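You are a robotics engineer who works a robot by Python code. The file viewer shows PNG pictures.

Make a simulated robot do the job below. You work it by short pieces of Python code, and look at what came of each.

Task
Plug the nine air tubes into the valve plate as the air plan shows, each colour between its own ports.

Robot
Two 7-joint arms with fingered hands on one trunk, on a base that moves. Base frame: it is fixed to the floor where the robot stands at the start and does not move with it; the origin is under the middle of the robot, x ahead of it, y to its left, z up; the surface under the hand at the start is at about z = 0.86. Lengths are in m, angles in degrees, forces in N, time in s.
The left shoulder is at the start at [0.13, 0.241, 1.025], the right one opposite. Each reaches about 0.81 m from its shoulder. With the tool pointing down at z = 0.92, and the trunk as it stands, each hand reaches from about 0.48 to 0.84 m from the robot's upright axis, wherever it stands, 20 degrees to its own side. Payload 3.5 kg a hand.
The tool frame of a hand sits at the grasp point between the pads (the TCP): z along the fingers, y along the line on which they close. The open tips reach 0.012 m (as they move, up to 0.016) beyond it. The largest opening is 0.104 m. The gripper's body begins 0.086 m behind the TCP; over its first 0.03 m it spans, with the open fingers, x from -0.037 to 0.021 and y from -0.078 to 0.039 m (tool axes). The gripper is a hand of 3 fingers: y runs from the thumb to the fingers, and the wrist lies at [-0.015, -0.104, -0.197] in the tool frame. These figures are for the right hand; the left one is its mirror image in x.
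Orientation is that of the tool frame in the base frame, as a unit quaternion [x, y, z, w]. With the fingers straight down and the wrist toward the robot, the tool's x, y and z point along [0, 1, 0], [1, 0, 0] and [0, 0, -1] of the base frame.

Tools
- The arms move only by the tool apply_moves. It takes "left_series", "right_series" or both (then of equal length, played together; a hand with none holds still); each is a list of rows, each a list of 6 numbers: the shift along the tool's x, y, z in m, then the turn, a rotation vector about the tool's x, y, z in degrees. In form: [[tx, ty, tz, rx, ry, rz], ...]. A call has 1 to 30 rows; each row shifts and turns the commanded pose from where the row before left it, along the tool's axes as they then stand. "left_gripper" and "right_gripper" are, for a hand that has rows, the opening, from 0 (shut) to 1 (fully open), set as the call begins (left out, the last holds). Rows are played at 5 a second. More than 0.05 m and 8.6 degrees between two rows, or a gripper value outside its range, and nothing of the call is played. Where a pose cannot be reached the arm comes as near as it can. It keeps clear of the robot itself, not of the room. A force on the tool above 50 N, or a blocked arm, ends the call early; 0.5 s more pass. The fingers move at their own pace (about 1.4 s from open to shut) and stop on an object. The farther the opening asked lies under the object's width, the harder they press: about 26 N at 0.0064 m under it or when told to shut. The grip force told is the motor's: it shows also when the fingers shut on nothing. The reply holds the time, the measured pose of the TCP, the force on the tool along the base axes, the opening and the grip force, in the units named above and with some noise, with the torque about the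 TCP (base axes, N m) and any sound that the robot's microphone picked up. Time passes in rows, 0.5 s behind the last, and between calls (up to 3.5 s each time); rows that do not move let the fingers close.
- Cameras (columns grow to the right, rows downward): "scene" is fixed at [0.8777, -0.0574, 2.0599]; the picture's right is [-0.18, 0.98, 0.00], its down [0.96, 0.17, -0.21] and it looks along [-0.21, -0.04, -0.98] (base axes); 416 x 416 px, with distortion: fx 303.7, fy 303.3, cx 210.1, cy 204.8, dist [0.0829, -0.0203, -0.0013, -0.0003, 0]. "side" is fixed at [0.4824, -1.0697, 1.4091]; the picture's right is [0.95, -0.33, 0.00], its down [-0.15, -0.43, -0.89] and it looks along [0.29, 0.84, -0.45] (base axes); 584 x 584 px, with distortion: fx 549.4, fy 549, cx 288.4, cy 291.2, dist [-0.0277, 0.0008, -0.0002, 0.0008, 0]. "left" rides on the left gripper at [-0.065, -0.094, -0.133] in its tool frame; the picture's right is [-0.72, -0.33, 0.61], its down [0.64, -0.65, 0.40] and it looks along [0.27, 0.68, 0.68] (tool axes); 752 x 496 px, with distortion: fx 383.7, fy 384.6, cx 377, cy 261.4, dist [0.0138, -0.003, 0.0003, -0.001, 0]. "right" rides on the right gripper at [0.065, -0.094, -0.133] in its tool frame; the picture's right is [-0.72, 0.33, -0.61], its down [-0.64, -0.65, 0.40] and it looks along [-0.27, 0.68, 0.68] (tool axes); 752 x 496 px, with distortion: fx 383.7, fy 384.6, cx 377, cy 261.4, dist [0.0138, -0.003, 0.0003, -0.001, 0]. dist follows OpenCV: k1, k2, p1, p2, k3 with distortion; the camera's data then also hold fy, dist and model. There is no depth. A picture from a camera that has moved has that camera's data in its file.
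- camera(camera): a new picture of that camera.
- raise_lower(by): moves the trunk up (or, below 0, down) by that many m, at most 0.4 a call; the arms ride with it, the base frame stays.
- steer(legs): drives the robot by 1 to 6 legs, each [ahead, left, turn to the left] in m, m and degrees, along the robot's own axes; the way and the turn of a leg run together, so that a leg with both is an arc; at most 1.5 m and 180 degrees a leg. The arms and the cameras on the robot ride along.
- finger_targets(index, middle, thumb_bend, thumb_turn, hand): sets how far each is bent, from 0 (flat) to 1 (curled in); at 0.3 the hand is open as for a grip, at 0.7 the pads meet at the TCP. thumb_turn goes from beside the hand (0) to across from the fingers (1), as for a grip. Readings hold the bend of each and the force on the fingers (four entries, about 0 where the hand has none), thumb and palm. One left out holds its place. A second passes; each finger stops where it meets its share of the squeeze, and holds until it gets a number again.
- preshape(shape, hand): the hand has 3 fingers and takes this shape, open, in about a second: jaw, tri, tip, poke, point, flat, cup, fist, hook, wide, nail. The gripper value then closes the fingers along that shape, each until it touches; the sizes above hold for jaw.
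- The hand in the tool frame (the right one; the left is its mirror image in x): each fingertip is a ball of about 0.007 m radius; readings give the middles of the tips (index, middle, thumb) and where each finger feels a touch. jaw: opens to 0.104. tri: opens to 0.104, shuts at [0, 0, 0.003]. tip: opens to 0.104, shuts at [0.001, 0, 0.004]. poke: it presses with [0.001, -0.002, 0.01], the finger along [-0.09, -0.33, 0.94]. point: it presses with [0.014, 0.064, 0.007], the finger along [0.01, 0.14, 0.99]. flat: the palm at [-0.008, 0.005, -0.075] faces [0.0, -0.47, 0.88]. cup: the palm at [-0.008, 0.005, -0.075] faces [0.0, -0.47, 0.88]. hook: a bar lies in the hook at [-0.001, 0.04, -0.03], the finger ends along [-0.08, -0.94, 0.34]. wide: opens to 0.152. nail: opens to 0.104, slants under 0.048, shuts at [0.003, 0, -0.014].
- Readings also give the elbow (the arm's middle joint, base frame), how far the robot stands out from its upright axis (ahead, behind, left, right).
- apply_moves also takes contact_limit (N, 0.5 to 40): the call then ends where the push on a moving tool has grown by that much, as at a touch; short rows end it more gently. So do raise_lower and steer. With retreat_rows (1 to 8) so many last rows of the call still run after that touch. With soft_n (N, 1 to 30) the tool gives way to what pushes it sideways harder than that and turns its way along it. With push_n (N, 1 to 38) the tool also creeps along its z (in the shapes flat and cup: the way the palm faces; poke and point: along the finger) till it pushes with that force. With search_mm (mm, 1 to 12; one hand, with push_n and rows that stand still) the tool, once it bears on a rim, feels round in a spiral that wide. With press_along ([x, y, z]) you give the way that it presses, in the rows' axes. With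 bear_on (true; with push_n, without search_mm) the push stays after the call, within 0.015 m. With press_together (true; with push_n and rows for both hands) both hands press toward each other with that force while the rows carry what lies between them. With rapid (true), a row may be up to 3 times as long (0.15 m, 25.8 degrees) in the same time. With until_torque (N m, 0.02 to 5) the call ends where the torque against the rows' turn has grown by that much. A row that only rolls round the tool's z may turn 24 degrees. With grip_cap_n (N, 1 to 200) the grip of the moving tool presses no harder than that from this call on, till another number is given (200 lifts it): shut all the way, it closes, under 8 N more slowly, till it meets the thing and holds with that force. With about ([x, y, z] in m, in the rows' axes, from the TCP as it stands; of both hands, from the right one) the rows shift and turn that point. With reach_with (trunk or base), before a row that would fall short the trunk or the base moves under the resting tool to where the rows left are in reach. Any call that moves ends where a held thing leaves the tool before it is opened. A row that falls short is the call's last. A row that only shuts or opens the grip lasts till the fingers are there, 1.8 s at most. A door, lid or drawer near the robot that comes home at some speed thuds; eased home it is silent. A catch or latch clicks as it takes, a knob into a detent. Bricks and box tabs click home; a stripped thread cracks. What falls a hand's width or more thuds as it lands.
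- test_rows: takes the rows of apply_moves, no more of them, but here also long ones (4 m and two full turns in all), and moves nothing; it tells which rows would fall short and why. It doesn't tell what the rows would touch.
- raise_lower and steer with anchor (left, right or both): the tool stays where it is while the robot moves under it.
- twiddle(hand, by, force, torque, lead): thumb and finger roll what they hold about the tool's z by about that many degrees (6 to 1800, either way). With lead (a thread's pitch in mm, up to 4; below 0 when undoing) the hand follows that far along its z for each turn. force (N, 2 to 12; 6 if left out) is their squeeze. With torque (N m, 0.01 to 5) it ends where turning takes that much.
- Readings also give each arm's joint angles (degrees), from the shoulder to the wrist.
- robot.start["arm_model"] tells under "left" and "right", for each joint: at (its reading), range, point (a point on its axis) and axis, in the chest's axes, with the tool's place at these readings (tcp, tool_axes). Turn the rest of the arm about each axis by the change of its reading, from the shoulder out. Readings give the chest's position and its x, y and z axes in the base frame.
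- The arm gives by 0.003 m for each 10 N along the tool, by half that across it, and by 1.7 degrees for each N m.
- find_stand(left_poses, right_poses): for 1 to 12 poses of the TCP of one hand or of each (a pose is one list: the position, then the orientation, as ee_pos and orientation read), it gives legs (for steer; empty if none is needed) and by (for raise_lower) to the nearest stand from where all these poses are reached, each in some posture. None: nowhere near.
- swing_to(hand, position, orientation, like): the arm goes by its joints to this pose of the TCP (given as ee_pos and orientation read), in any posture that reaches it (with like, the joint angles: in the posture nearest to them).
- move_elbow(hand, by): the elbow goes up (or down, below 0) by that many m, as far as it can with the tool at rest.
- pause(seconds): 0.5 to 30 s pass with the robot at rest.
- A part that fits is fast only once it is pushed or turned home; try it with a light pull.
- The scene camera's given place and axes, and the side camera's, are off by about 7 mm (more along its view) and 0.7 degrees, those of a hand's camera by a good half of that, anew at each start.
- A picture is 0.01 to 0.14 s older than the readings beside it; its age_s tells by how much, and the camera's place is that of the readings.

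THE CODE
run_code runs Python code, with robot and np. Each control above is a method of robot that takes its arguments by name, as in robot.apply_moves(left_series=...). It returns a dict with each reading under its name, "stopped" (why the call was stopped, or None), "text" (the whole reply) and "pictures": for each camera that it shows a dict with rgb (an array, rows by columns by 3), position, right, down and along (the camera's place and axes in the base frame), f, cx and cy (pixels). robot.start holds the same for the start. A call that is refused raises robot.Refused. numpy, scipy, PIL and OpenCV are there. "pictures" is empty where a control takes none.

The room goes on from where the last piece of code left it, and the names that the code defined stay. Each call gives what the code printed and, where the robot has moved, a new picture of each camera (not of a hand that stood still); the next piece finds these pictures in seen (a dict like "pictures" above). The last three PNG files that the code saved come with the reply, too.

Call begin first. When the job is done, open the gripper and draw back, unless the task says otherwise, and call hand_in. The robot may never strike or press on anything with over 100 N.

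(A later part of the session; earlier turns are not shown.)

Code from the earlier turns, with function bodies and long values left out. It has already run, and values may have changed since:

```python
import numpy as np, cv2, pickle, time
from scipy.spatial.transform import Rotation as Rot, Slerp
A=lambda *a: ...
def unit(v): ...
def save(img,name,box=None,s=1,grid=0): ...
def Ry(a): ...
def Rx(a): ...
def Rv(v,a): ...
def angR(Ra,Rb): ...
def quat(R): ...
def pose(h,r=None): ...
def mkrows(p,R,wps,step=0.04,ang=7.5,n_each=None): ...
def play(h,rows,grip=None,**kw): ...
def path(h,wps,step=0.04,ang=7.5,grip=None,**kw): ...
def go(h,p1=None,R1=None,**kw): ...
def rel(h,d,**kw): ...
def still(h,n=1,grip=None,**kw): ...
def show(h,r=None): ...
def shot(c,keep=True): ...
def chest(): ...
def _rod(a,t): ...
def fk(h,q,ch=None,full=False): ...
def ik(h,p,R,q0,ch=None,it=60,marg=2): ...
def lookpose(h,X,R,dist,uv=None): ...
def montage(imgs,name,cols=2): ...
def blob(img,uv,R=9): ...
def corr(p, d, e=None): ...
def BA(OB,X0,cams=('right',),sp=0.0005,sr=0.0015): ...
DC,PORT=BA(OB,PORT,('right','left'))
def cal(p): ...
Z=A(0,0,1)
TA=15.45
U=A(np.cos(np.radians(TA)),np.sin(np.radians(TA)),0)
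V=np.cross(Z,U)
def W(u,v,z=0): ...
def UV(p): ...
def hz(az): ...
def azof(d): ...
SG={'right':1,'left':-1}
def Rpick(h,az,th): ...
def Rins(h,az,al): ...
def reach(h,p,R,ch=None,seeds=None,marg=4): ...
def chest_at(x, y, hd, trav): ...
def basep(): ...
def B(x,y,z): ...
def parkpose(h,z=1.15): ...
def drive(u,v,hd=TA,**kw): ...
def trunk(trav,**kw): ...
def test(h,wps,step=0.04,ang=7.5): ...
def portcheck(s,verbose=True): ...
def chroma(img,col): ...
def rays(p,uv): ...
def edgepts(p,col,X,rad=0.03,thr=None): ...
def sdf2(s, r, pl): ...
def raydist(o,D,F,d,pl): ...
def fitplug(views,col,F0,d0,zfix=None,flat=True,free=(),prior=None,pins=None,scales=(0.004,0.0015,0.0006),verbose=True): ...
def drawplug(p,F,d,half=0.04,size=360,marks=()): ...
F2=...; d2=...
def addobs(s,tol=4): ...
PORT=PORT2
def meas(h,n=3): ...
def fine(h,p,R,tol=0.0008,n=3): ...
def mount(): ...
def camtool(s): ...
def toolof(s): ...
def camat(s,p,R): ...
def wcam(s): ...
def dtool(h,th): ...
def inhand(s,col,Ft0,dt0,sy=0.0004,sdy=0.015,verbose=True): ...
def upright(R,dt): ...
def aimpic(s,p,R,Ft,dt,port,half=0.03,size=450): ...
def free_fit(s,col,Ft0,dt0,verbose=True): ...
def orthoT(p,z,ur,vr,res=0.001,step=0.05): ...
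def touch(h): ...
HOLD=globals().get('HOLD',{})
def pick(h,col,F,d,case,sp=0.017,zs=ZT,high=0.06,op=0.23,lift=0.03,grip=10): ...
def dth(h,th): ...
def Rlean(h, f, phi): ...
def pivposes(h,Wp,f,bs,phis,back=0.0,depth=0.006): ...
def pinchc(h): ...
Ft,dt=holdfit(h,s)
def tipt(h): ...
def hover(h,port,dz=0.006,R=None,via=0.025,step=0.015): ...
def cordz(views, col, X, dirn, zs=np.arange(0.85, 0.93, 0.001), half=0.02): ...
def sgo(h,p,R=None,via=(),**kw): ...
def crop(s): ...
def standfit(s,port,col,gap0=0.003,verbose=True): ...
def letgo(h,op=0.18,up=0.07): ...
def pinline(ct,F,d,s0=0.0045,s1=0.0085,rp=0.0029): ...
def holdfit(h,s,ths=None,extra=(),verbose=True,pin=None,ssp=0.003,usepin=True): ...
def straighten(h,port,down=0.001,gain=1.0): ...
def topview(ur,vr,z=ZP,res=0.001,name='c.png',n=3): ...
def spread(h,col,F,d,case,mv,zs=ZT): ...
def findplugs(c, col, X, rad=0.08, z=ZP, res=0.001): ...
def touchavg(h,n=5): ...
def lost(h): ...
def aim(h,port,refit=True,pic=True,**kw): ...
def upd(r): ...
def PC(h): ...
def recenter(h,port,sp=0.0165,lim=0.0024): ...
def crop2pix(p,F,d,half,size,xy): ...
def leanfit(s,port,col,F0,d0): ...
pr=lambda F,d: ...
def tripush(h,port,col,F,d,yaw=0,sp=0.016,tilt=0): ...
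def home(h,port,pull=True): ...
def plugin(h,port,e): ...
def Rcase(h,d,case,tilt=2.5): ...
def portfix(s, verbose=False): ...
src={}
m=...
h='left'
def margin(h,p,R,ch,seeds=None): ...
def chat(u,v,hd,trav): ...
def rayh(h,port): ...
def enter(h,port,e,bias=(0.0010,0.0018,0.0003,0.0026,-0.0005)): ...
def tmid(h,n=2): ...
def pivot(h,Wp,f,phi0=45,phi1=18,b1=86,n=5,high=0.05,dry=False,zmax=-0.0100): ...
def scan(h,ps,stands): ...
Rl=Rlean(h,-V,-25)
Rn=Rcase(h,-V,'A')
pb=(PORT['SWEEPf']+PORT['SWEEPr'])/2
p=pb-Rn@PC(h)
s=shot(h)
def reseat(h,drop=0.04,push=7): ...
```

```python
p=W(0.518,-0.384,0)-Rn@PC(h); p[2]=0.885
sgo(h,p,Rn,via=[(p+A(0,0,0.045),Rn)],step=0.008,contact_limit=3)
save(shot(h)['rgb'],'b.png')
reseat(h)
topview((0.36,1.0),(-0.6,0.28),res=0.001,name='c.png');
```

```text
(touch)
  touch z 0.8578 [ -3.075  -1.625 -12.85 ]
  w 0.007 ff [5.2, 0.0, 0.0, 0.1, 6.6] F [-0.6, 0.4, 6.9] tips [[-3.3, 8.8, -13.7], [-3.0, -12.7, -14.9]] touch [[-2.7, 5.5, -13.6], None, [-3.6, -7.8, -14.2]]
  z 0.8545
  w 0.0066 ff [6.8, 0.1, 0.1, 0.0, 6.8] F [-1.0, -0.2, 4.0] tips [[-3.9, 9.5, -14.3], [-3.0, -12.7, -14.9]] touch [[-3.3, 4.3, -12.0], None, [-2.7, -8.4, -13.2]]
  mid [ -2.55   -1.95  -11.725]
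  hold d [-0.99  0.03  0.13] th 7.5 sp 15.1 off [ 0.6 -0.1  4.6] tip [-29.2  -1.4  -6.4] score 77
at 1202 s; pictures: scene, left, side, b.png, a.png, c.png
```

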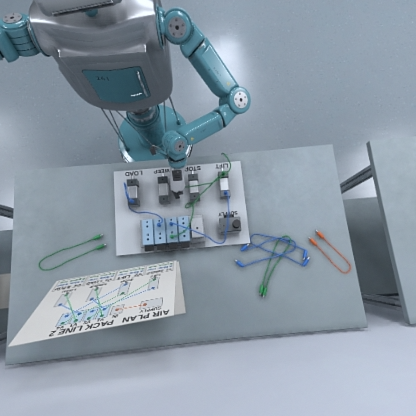

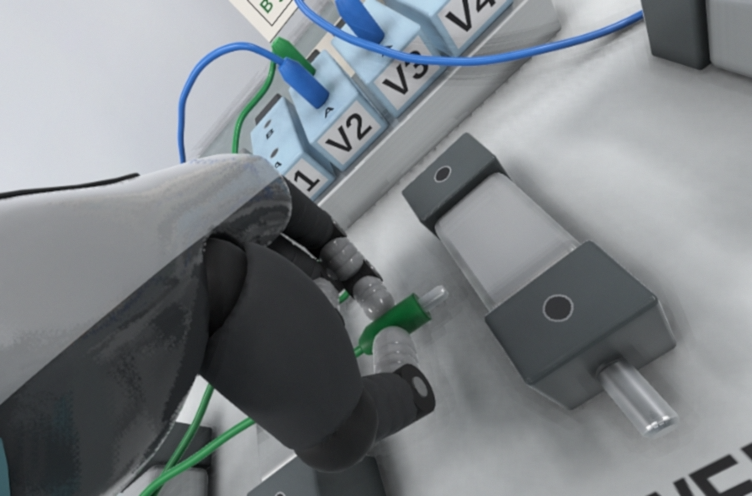

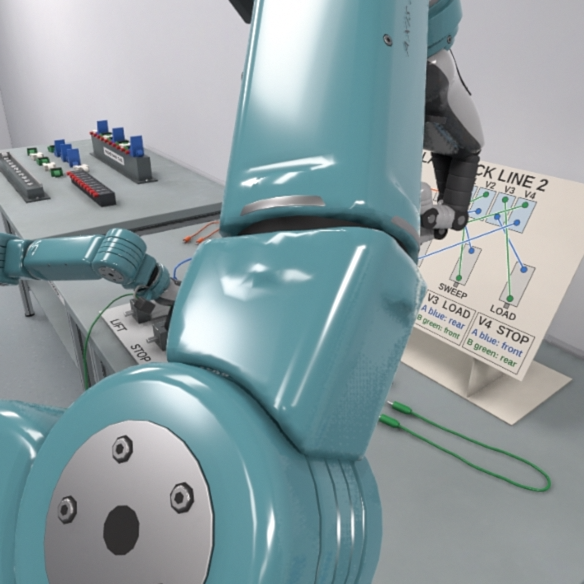

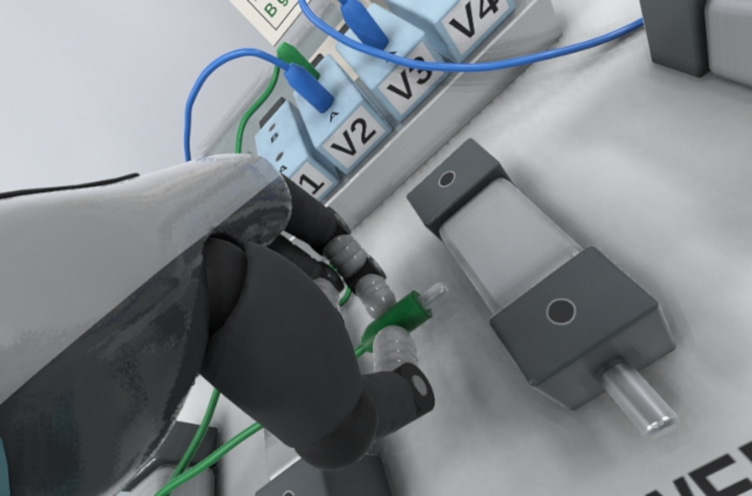

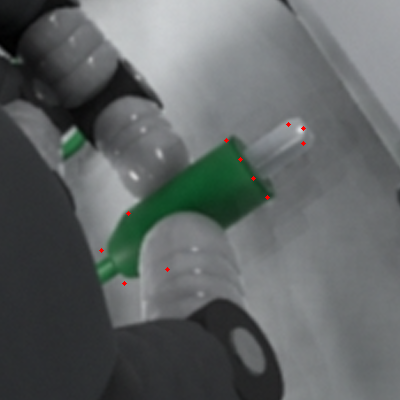

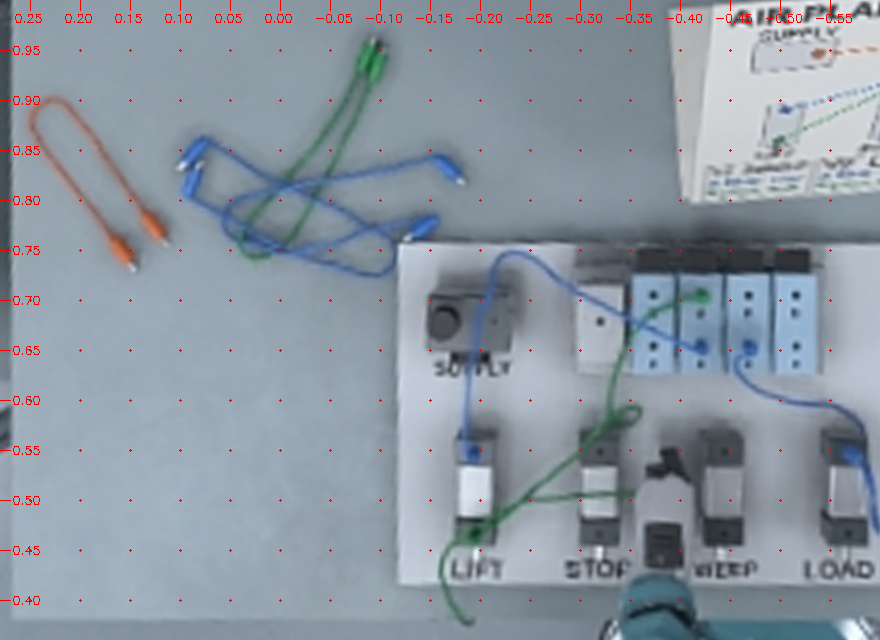

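```python
p,R=pose(h); Rl=Rlean(h,-V,-25)
sgo(h,W(0.51,-0.33,1.04),Rn,via=[(p+A(0,0,0.09),R)],step=0.012,contact_limit=3); touch(h)
drive(-0.02,-0.42,anchor='left')
sgo(h,W(0.49,-0.20,1.13),Rl,step=0.012,ang=4,contact_limit=3); touch(h)
trunk(0.36,anchor='left')
sgo(h,W(0.47,-0.13,1.25),Rl,step=0.012,contact_limit=3); touch(h)
r=upd(robot.raise_lower(by=0.10,contact_limit=3)); touch(h); print(UV(pose(h)[0]),UV(pose('right')[0]))
```

```text
w 0.0056 ff [9.1, 0.0, 0.0, 0.0, 9.0] F [0.6, -0.2, 0.4] tips [[-3.0, 8.7, -12.9], [-3.0, -12.7, -14.9]] touch [[-1.5, 4.1, -10.6], None, [-2.6, -8.5, -13.4]]
base [-0.0191 -0.4168] 15.9
  w 0.0056 ff [9.2, 0.1, 0.1, 0.0, 9.6] F [-0.8, 0.3, 0.1] tips [[-3.9, 9.4, -12.9], [-3.5, -12.6, -16.1]] touch [[-3.5, 4.2, -10.9], None, [-3.2, -7.8, -12.7]]
  w 0.0056 ff [9.3, 0.1, 0.0, 0.0, 10.1] F [0.4, -0.4, 0.3] tips [[-4.8, 8.6, -12.7], [-2.6, -13.1, -14.7]] touch [[-2.7, 3.9, -11.1], None, [-3.3, -7.7, -11.6]]
  w 0.0056 ff [8.7, 0.1, 0.0, 0.0, 9.7] F [0.1, 0.0, -0.9] tips [[-2.8, 9.2, -13.5], [-3.4, -13.4, -14.9]] touch [[-3.0, 4.5, -11.7], None, [-2.4, -8.1, -10.4]]
[ 0.4696 -0.1294  1.3489] [ 0.4247 -0.7745  1.4326]
at 1235 s; pictures: scene, right, left, side
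```

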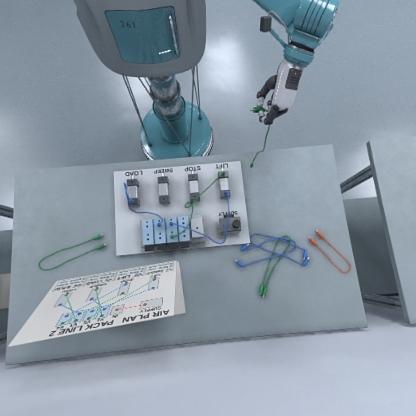

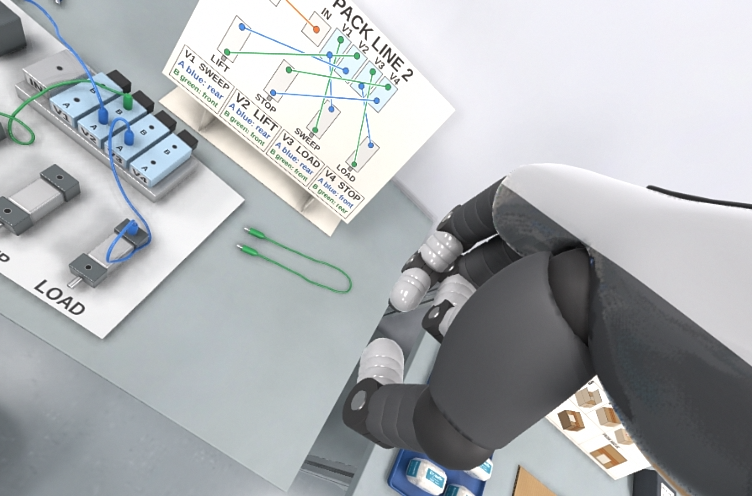

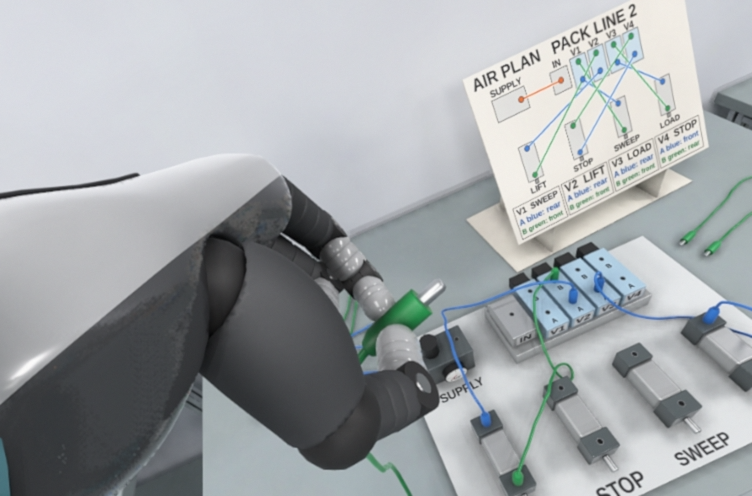

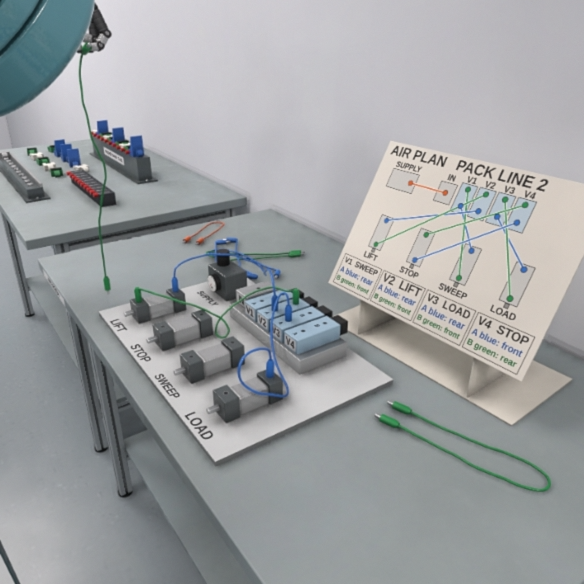

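```python
def Rl_(h,az,phi):
    f=hz(TA+az); t=np.radians(phi); x=SG[h]*(f*np.cos(t)-Z*np.sin(t)); z=-Z*np.cos(t)-f*np.sin(t); return np.stack([x,np.cross(z,x),z],1)
for az in (90,110,125):
  Rr=Rl_('right',az,35)
  psR={'grasp':(W(0.54,-0.29,1.04),Rr),'pre':(W(0.54,-0.29,1.05)+hz(TA+az)*0.06,Rr),'ins':(W(0.559,-0.318,0.905),Rr)}
  print(az); scan('right',psR,[(u,v,TA,tr) for u in(0.0,) for v in(-0.15,-0.25) for tr in(0.34,0.44)])
Rl=Rl_('left',-90,-45)
psL={'hang':(W(0.54,-0.29,1.49),Rl),'ins':(W(0.55,-0.30,1.33),Rl)}
scan('left',psL,[(u,v,TA,tr) for u in(0.0,) for v in(-0.15,-0.25) for tr in(0.34,0.44)])
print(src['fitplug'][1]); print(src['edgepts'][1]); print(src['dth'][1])
```

```text
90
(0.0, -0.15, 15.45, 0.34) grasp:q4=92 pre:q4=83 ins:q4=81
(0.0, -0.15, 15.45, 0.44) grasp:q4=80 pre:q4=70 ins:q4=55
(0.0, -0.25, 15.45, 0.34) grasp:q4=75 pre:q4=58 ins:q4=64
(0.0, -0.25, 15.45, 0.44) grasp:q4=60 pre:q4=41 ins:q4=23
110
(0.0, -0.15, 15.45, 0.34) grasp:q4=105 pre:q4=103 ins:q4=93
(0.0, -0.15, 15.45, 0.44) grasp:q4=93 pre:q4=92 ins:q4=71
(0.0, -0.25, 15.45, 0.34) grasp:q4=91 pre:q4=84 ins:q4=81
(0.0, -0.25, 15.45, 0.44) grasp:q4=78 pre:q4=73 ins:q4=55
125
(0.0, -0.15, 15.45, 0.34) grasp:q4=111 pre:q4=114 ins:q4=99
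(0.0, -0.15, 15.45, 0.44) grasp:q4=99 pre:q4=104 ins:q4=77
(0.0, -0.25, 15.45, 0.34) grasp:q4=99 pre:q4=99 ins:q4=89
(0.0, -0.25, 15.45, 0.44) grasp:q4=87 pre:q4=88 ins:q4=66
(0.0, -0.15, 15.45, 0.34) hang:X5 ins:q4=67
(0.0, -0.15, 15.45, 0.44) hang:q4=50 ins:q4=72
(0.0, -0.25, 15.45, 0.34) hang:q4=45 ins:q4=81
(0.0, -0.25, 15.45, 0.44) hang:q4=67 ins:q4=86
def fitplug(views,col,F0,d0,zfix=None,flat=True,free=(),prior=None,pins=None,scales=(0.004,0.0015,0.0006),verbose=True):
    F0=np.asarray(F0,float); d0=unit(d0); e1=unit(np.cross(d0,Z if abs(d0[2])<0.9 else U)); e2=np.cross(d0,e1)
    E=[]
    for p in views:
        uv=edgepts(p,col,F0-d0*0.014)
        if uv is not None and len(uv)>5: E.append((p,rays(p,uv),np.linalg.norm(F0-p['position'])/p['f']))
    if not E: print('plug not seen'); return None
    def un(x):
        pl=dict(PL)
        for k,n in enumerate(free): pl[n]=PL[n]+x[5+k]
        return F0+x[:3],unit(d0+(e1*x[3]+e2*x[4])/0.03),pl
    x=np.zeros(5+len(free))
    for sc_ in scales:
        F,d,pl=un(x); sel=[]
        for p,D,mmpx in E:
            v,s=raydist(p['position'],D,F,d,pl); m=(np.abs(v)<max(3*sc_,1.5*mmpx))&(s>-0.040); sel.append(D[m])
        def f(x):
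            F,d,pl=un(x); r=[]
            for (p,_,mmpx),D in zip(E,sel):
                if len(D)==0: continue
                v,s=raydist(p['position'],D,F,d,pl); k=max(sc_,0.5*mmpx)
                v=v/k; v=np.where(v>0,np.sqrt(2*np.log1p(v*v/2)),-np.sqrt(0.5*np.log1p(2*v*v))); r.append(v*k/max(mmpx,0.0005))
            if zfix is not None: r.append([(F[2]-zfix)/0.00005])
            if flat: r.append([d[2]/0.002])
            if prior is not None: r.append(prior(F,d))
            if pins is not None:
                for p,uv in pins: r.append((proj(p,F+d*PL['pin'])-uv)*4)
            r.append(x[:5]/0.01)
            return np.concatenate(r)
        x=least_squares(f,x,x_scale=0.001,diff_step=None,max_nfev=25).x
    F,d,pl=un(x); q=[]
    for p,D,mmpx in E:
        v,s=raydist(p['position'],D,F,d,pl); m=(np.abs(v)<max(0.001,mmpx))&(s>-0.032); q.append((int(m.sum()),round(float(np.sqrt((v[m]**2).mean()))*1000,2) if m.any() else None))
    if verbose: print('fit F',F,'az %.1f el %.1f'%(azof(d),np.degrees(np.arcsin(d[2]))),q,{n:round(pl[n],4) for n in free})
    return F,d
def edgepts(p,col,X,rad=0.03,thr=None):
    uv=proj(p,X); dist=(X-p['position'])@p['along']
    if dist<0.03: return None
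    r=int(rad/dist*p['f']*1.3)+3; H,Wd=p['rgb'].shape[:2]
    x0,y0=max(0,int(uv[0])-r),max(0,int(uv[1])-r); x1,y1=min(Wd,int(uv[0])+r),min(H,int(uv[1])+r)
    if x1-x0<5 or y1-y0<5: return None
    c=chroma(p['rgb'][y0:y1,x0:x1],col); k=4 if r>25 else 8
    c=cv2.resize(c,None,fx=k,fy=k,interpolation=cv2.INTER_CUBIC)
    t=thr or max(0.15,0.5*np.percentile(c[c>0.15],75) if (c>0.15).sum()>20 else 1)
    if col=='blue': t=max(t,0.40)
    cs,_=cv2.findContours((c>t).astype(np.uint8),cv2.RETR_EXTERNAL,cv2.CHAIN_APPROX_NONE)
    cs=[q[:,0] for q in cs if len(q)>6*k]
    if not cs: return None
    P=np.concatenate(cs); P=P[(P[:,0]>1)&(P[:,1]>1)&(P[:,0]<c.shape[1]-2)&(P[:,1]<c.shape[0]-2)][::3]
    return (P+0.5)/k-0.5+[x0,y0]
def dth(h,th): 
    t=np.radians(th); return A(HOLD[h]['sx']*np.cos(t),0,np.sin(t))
at 1235 s; pictures: none, as the robot has not moved
```

```python
drive(0.0,-0.22,anchor='left')
Rl=Rl_('left',-75,-45)
sgo('left',W(0.50,-0.15,1.49),Rl,step=0.012,ang=4)
sgo('left',W(0.57,-0.29,1.49),Rl,step=0.012); touch('left')
Rr=Rl_('right',120,35); fr=hz(TA+120)
print(UV(pose('right')[0]))
wp=[(W(0.45,-0.55,1.15),Rl_('right',105,10)),(W(0.45,-0.40,1.08),Rr),(W(0.45,-0.22,1.07),Rr),(W(0.57,-0.29,1.06)+fr*0.085,Rr)]
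print(test('right',wp)[:500])
upd(robot.pause(seconds=2)); sd=cal(shot('side',False)); sc=cal(shot('scene',False)); X=W(0.57,-0.28,1.03)
save(np.hstack([drawplug(sd,X,-Z,0.1,400),drawplug(sc,X,-Z,0.1,400)]),'a.png')
```

```text
base [ 0.0029 -0.2258] 15.8
  w 0.0056 ff [9.6, 0.0, 0.1, 0.1, 10.0] F [0.6, -0.7, 0.9] tips [[-2.8, 9.2, -13.5], [-3.2, -13.4, -15.6]] touch [[-1.9, 4.4, -11.4], None, [-2.0, -7.5, -11.9]]
[ 0.4452 -0.5799  1.4338]
every row is in reach
right fingertips at the last pose, as now bent (base frame): [[0.57, -0.048, 1.069], [0.549, -0.057, 1.103], [0.546, -0.072, 1.07]]
at 1249 s; pictures: scene, right, left, side, a.png
```

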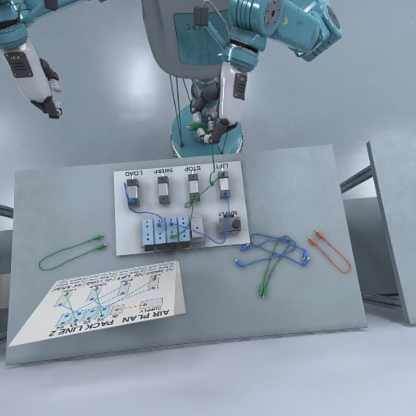

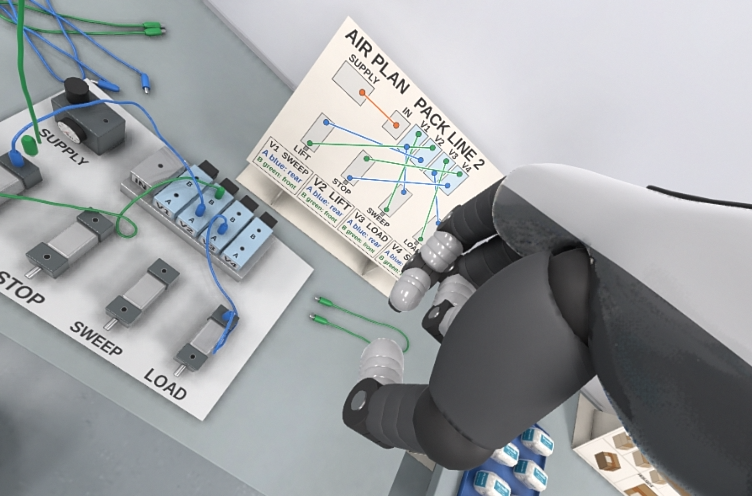

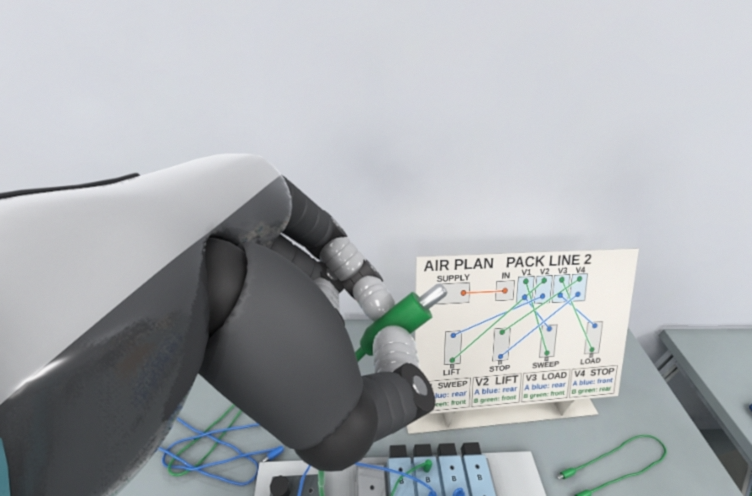

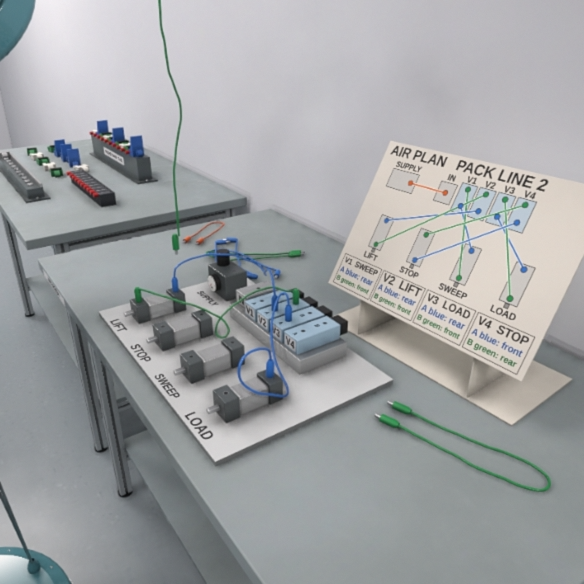

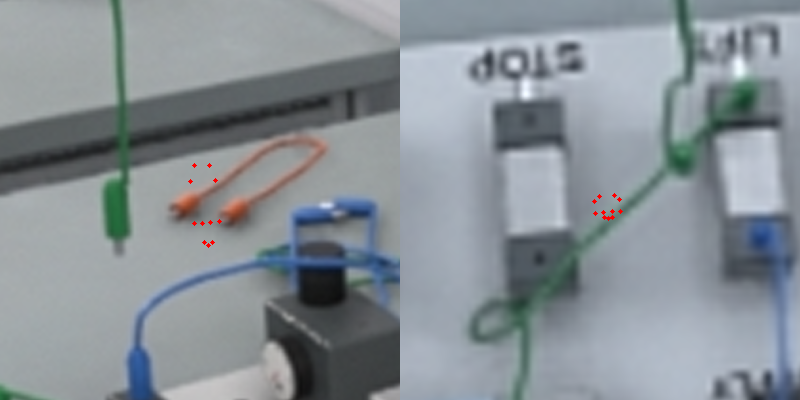

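```python
sgo('left',W(0.60,-0.30,1.485),Rl,step=0.008); upd(robot.pause(seconds=2))
sd=cal(shot('side',False)); sc=cal(shot('scene',False)); sr=wcam(shot('right',False))
X=W(0.57,-0.255,1.02)
r=fitplug([sd,sr],'green',X,-Z,flat=False,prior=lambda F,d:d[:2]/0.1,scales=(0.008,0.004,0.002,0.001)); F,d=r; print(UV(F),UV(d))
save(np.hstack([drawplug(c,F,d,0.06,400) for c in(sd,sc,sr)]),'a.png')
```

```text
fit F [ 0.6175 -0.1073  1.0159] az -153.2 el -83.8 [(92, 0.87), (26, 0.99)] {}
[ 0.5666 -0.2679  1.0159] [-0.1067 -0.0213 -0.9941]
at 1256 s; pictures: scene, left, side, a.png
```

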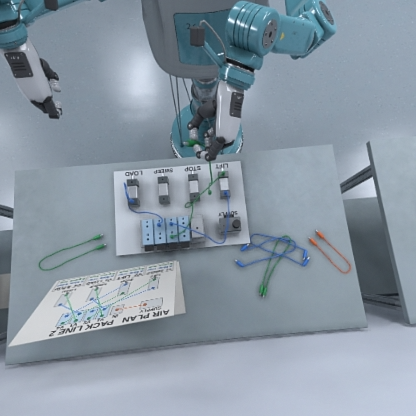

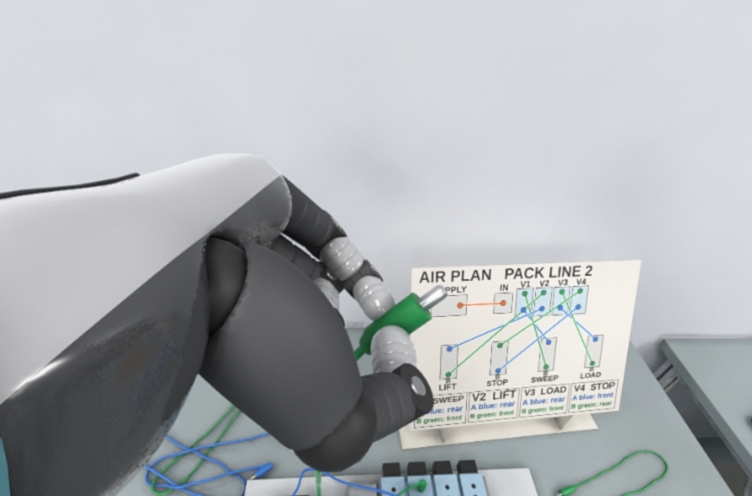

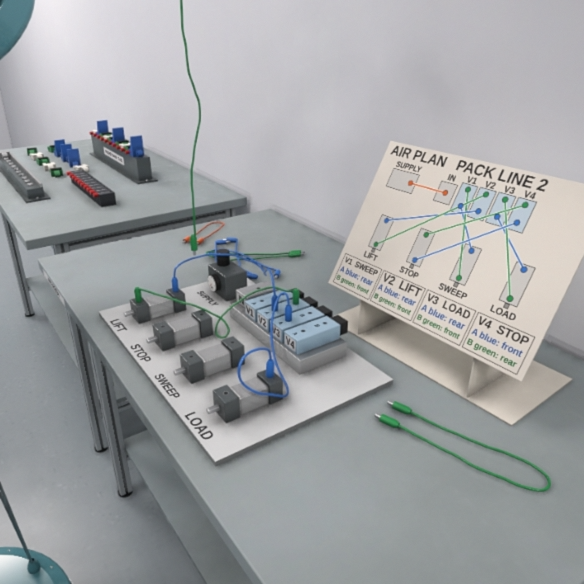

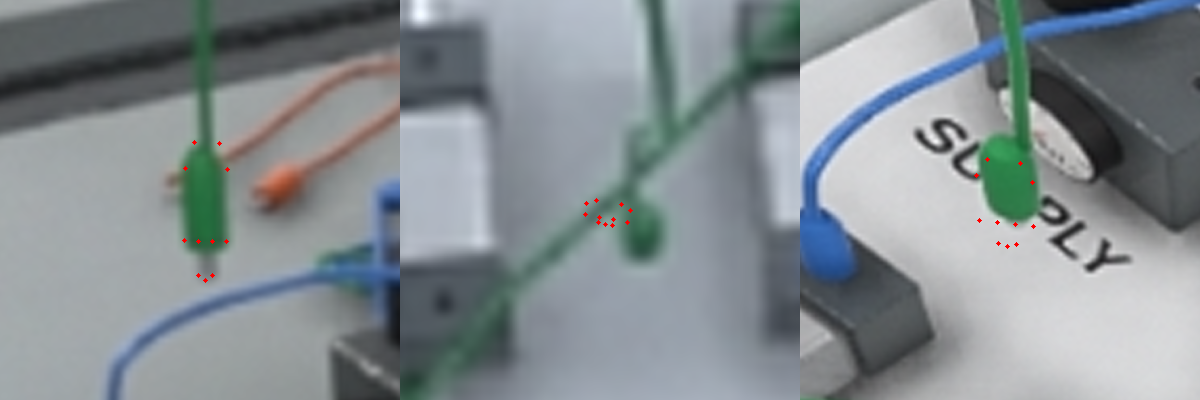

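```python
h='right'; col='green'; F=W(0.570,-0.258,1.014); d=-Z.copy()
C=F-d*0.016; pg=C-Rr@PC(h)
wp=[(W(0.45,-0.55,1.15),Rl_('right',105,10)),(W(0.45,-0.40,1.07),Rr),(W(0.45,-0.20,1.05),Rr)]
sgo(h,pg+fr*0.06+A(0,0,0.01),Rr,via=wp,step=0.025,grip=0.3); still(h,2)
s1=wcam(shot(h)); sd=cal(shot('side',False))
F,d=fitplug([s1,sd],col,F,d,flat=False,prior=lambda F,d:d[:2]/0.3,scales=(0.006,0.003,0.0015,0.0007)); print(UV(F),UV(d))
save(np.hstack([drawplug(c,F,d,0.05,500) for c in(s1,sd)]),'a.png')
```

```text
fit F [ 0.6128 -0.1065  0.9857] az -163.9 el -61.1 [(38, 0.3), (9, 1.07)] {}
[ 0.5623 -0.2659  0.9857] [-0.4833 -0.0058 -0.8754]
at 1265 s; pictures: scene, right, side, a.png
```

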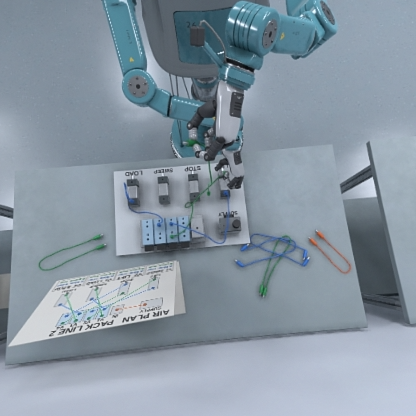

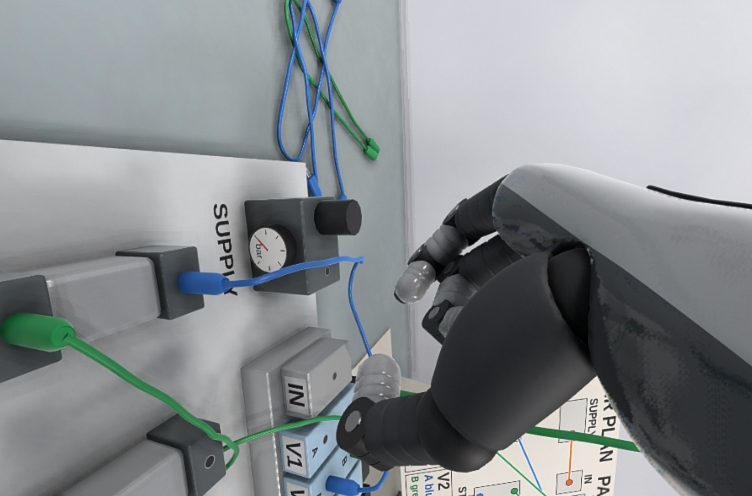

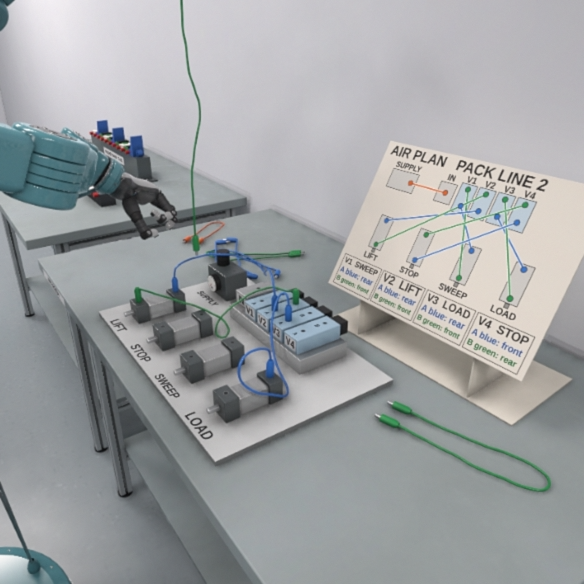

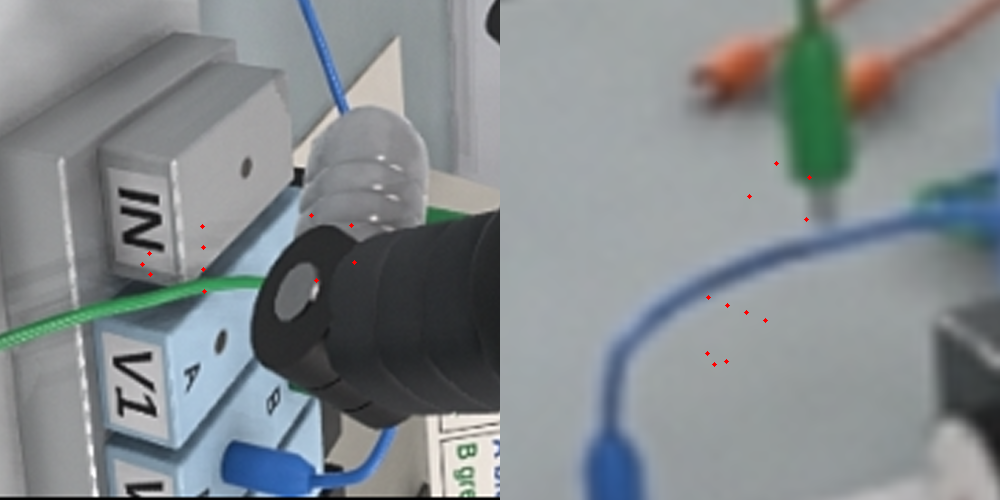

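```python
F=W(0.570,-0.258,1.014); d=-Z.copy(); C=F-d*0.016; pg=C-Rr@PC(h)
cam=pg+Rr@A(0.065,-0.094,-0.133); vw=C-cam; vw[2]=0; vw=unit(vw)
sgo(h,pg-vw*0.05+A(0,0,0.025),Rr,step=0.015); a=[]; S=[]
for k in range(6):
    upd(robot.pause(seconds=0.7)); s1=wcam(shot(h)); S.append(s1); a.append(drawplug(s1,F,d,0.04,330))
montage(a,'a.png',3)
```

```text
at 1271 s; pictures: scene, right, side, a.png
```

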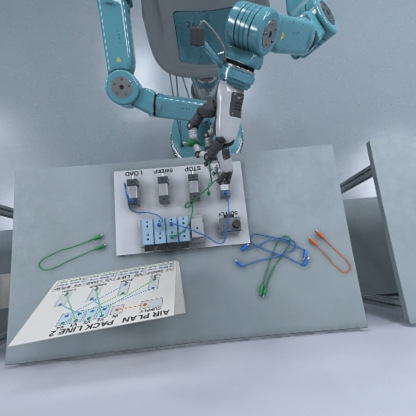

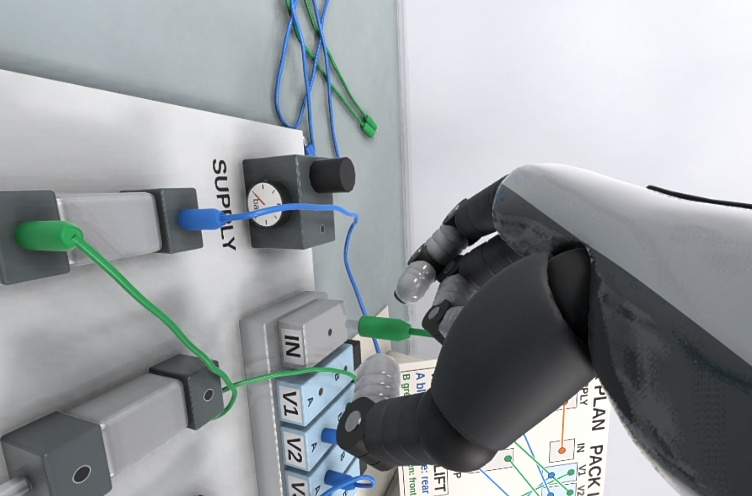

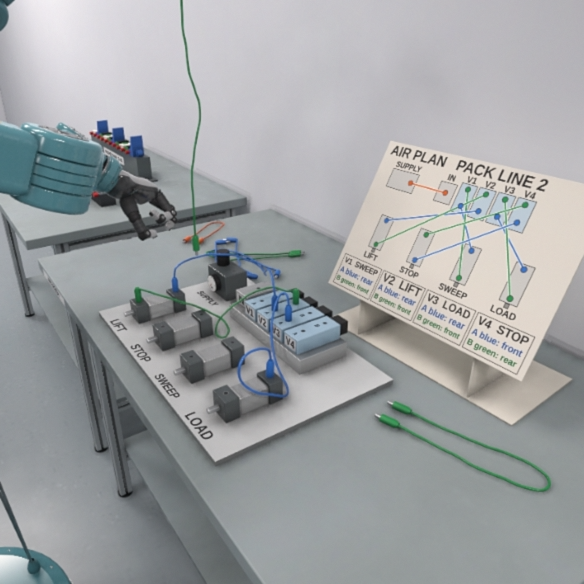

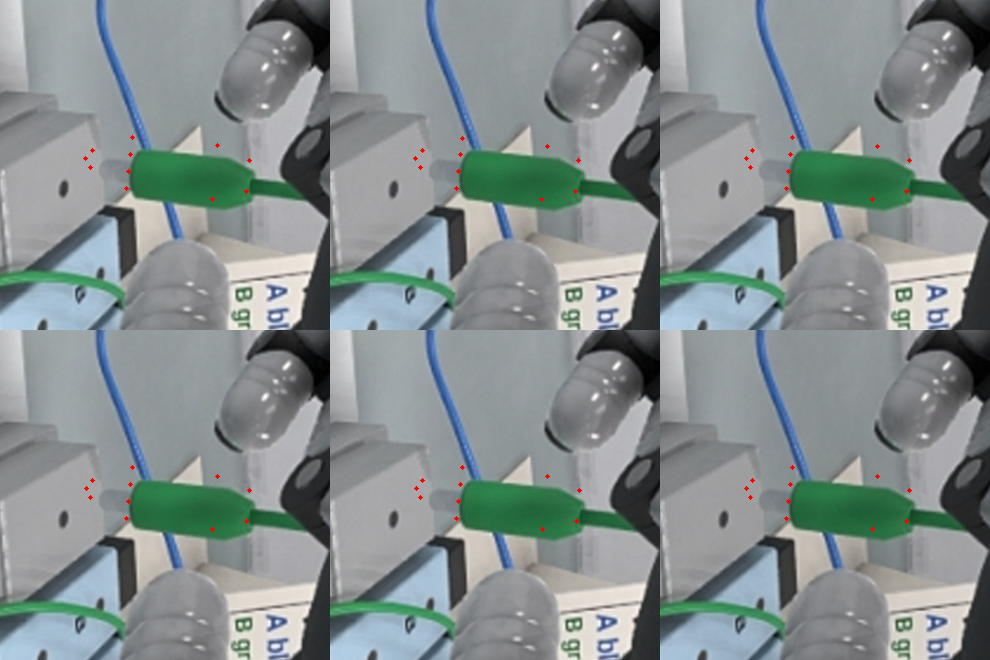

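```python
side=np.cross(vw,Z)  # to the right of the view
sgo(h,pg-vw*0.065+side*0.055+A(0,0,0.045),Rr,step=0.015); still(h,2); s2=wcam(shot(h)); sd=cal(shot('side',False))
F,d=fitplug([s1,s2],col,F,d,flat=False,prior=lambda F,d:d[:2]/0.3,scales=(0.003,0.0015,0.0007)); print(UV(F),UV(d))
save(np.hstack([drawplug(c,F,d,0.04,400) for c in(s1,s2,sd)]),'a.png')
```

```text
fit F [ 0.6352 -0.1013  1.0094] az 173.9 el -88.0 [(168, 0.24), (143, 0.27)] {}
[ 0.5853 -0.2668  1.0094] [-0.0321  0.0127 -0.9994]
at 1272 s; pictures: scene, right, side, a.png
```

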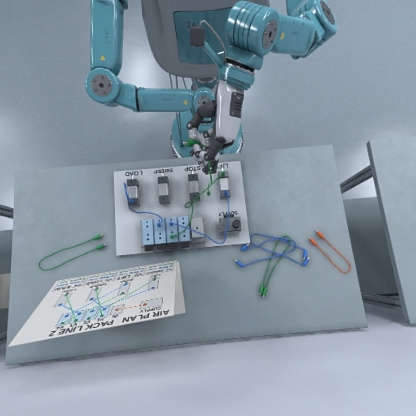

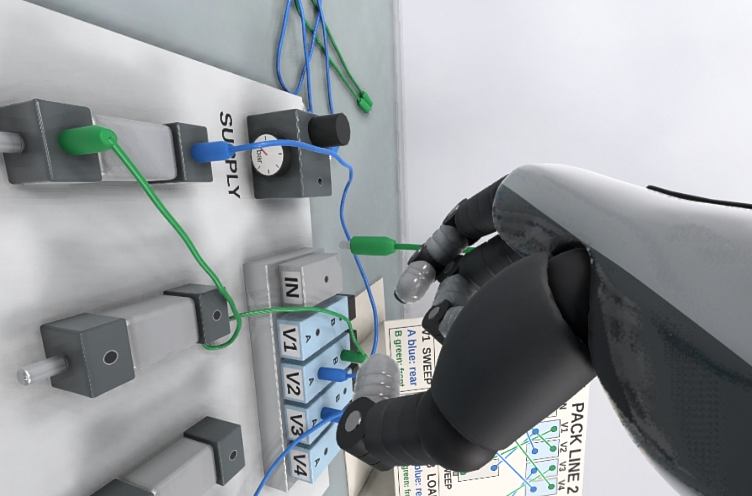

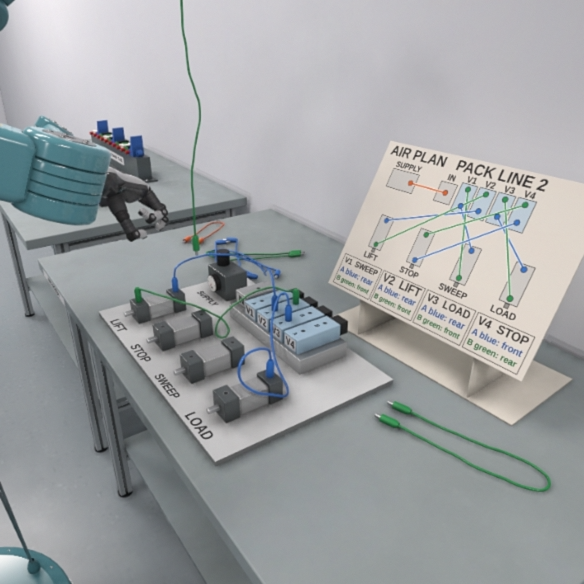

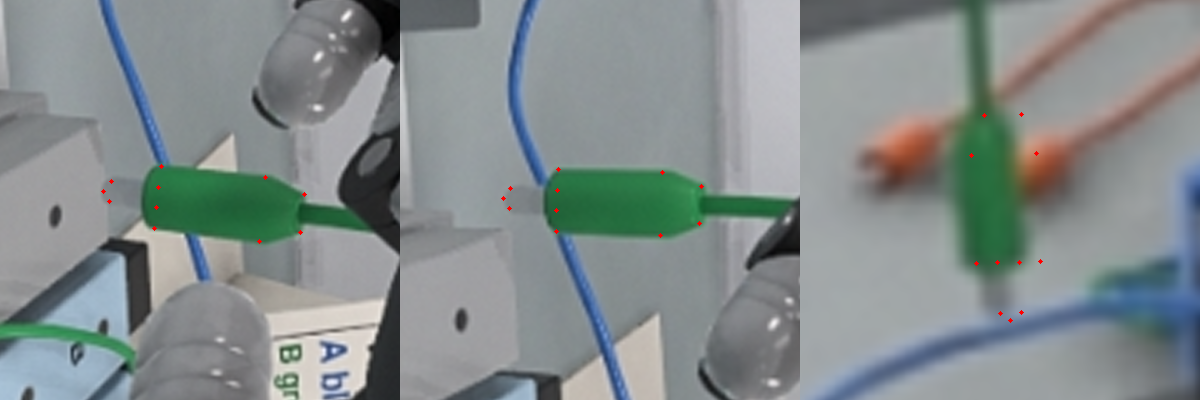

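```python
F,d=fitplug([s1,s2,sd,sd,sd],col,F,d,flat=False,prior=lambda F,d:d[:2]/0.3,scales=(0.003,0.0015,0.0007)); print(UV(F),UV(d))
th=54
def Rair(h,az,d,th):
    R=Rl_(h,az,90-th); dt=A(SG[h]*np.cos(np.radians(th)),0,np.sin(np.radians(th))); ax=np.cross(R@dt,d); return Rot.from_rotvec(ax).as_matrix()@R
Rg=Rair(h,120,d,th); pg=F-d*0.0165-Rg@PC(h)
sgo(h,pg+fr*0.03,Rg,via=[(pg+fr*0.06-U*0.02+A(0,0,0.01),Rg)],step=0.012); still(h,1)
pt,Rt=toolof(shot(h)); corr=(pg+fr*0.03)-pt; print(corr*1000)
sgo(h,pose(h)[0]+corr-fr*0.03,Rg,step=0.004); still(h,3); s=shot(h); a=[drawplug(wcam(s),F,d,0.035,400)]
pt,Rt=toolof(s); F2,d2=fitplug([s1,s2,wcam(s),sd,sd,sd],col,F,d,flat=False,scales=(0.0015,0.0007)); print('in tool',(Rt.T@(F2-d2*0.0165-pt)-PC(h))*1000)
still(h,7,grip=0.0,grip_cap_n=6); m=tmid(h,4); touch(h); print(m*1000)
HOLD[h]=dict(col=col,case='A',sp=0.0165,th=float(th),sx=SG[h]); s=shot(h); Ft,dt=holdfit(h,s); a.append(drawplug(camtool(s),Ft,dt,0.035,400)); montage(a,'a.png',2)
```

```text
fit F [ 0.633  -0.1011  1.0104] az 165.7 el -88.4 [(169, 0.29), (143, 0.44), (87, 1.01), (87, 1.01), (87, 1.01)] {}
[ 0.5832 -0.2661  1.0104] [-0.0244  0.014  -0.9996]
[ 1.4457 -1.5257 -0.0304]
Traceback (most recent call last):
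  File "code129", line 8, in <module>
    sgo(h,pose(h)[0]+corr-fr*0.03,Rg,step=0.004); still(h,3); s=shot(h); a=[drawplug(wcam(s),F,d,0.035,400)]
                                                                                     ~~~~^^^
  File "code8", line 14, in cal
    def cal(p): return corr(p,DC[p['cam']]) if p['cam'] in DC else p
                       ~~~~^^^^^^^^^^^^^^^^
TypeError: 'numpy.ndarray' object is not callable
at 1279 s; pictures: scene, right, side
```

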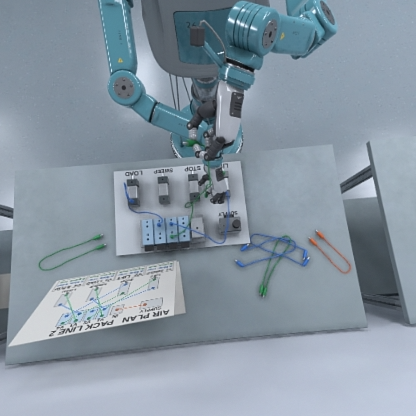

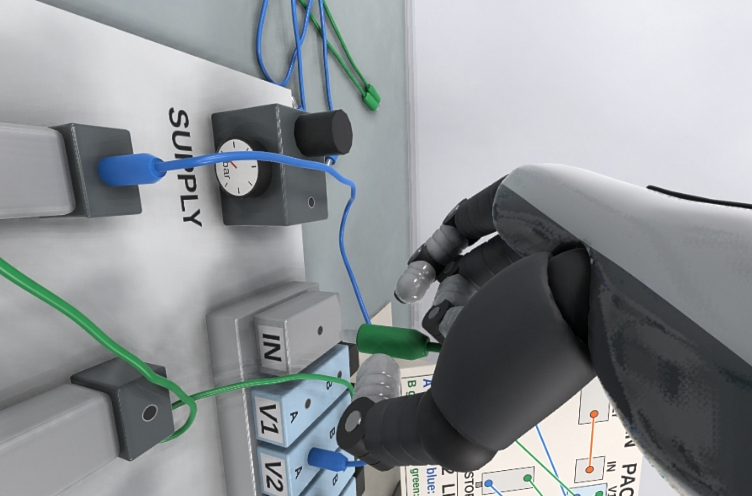

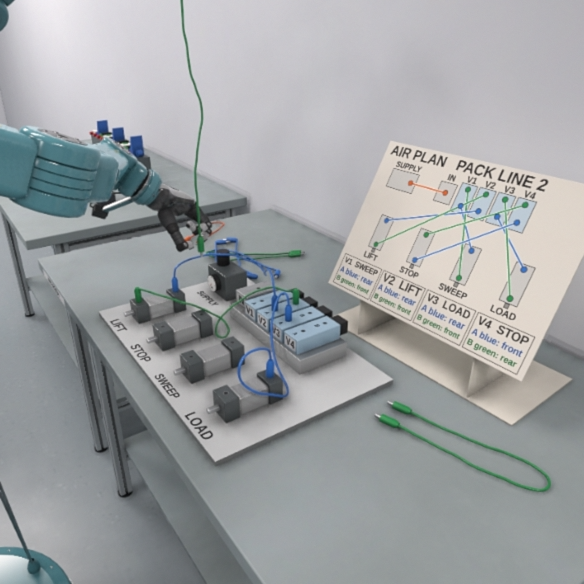

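```python
import subprocess,linecache
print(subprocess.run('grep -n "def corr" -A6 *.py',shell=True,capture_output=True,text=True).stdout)
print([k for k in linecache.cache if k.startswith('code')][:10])
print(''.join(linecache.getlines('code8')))
print(DC)
```

```text
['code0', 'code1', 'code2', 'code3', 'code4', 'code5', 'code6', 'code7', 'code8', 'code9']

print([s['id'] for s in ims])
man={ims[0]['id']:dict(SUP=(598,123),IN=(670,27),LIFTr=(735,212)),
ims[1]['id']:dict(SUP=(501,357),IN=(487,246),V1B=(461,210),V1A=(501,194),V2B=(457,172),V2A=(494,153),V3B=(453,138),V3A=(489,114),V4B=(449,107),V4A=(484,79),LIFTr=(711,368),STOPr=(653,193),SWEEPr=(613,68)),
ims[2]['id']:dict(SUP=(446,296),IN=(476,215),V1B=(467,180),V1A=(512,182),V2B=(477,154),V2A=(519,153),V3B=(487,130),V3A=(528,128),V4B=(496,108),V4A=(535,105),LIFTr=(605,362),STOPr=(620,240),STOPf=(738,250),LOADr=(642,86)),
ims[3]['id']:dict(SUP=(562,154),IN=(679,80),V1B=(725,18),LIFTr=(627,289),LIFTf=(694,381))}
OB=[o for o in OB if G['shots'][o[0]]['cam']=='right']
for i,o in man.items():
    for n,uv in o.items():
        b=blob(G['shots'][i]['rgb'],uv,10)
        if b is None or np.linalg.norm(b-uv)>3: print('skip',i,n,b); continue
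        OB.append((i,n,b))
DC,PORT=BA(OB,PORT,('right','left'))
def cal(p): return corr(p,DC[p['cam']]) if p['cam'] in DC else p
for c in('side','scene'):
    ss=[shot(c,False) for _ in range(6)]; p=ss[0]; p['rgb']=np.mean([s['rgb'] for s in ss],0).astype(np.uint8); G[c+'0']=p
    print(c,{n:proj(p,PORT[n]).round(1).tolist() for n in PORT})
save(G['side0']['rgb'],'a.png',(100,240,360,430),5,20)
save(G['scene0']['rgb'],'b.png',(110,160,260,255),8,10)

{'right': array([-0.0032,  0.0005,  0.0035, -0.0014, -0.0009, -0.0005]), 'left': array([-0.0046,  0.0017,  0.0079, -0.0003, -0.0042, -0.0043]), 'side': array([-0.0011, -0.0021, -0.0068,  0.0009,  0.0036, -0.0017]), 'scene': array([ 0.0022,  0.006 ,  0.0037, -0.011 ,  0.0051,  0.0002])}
at 1279 s; pictures: none, as the robot has not moved
```

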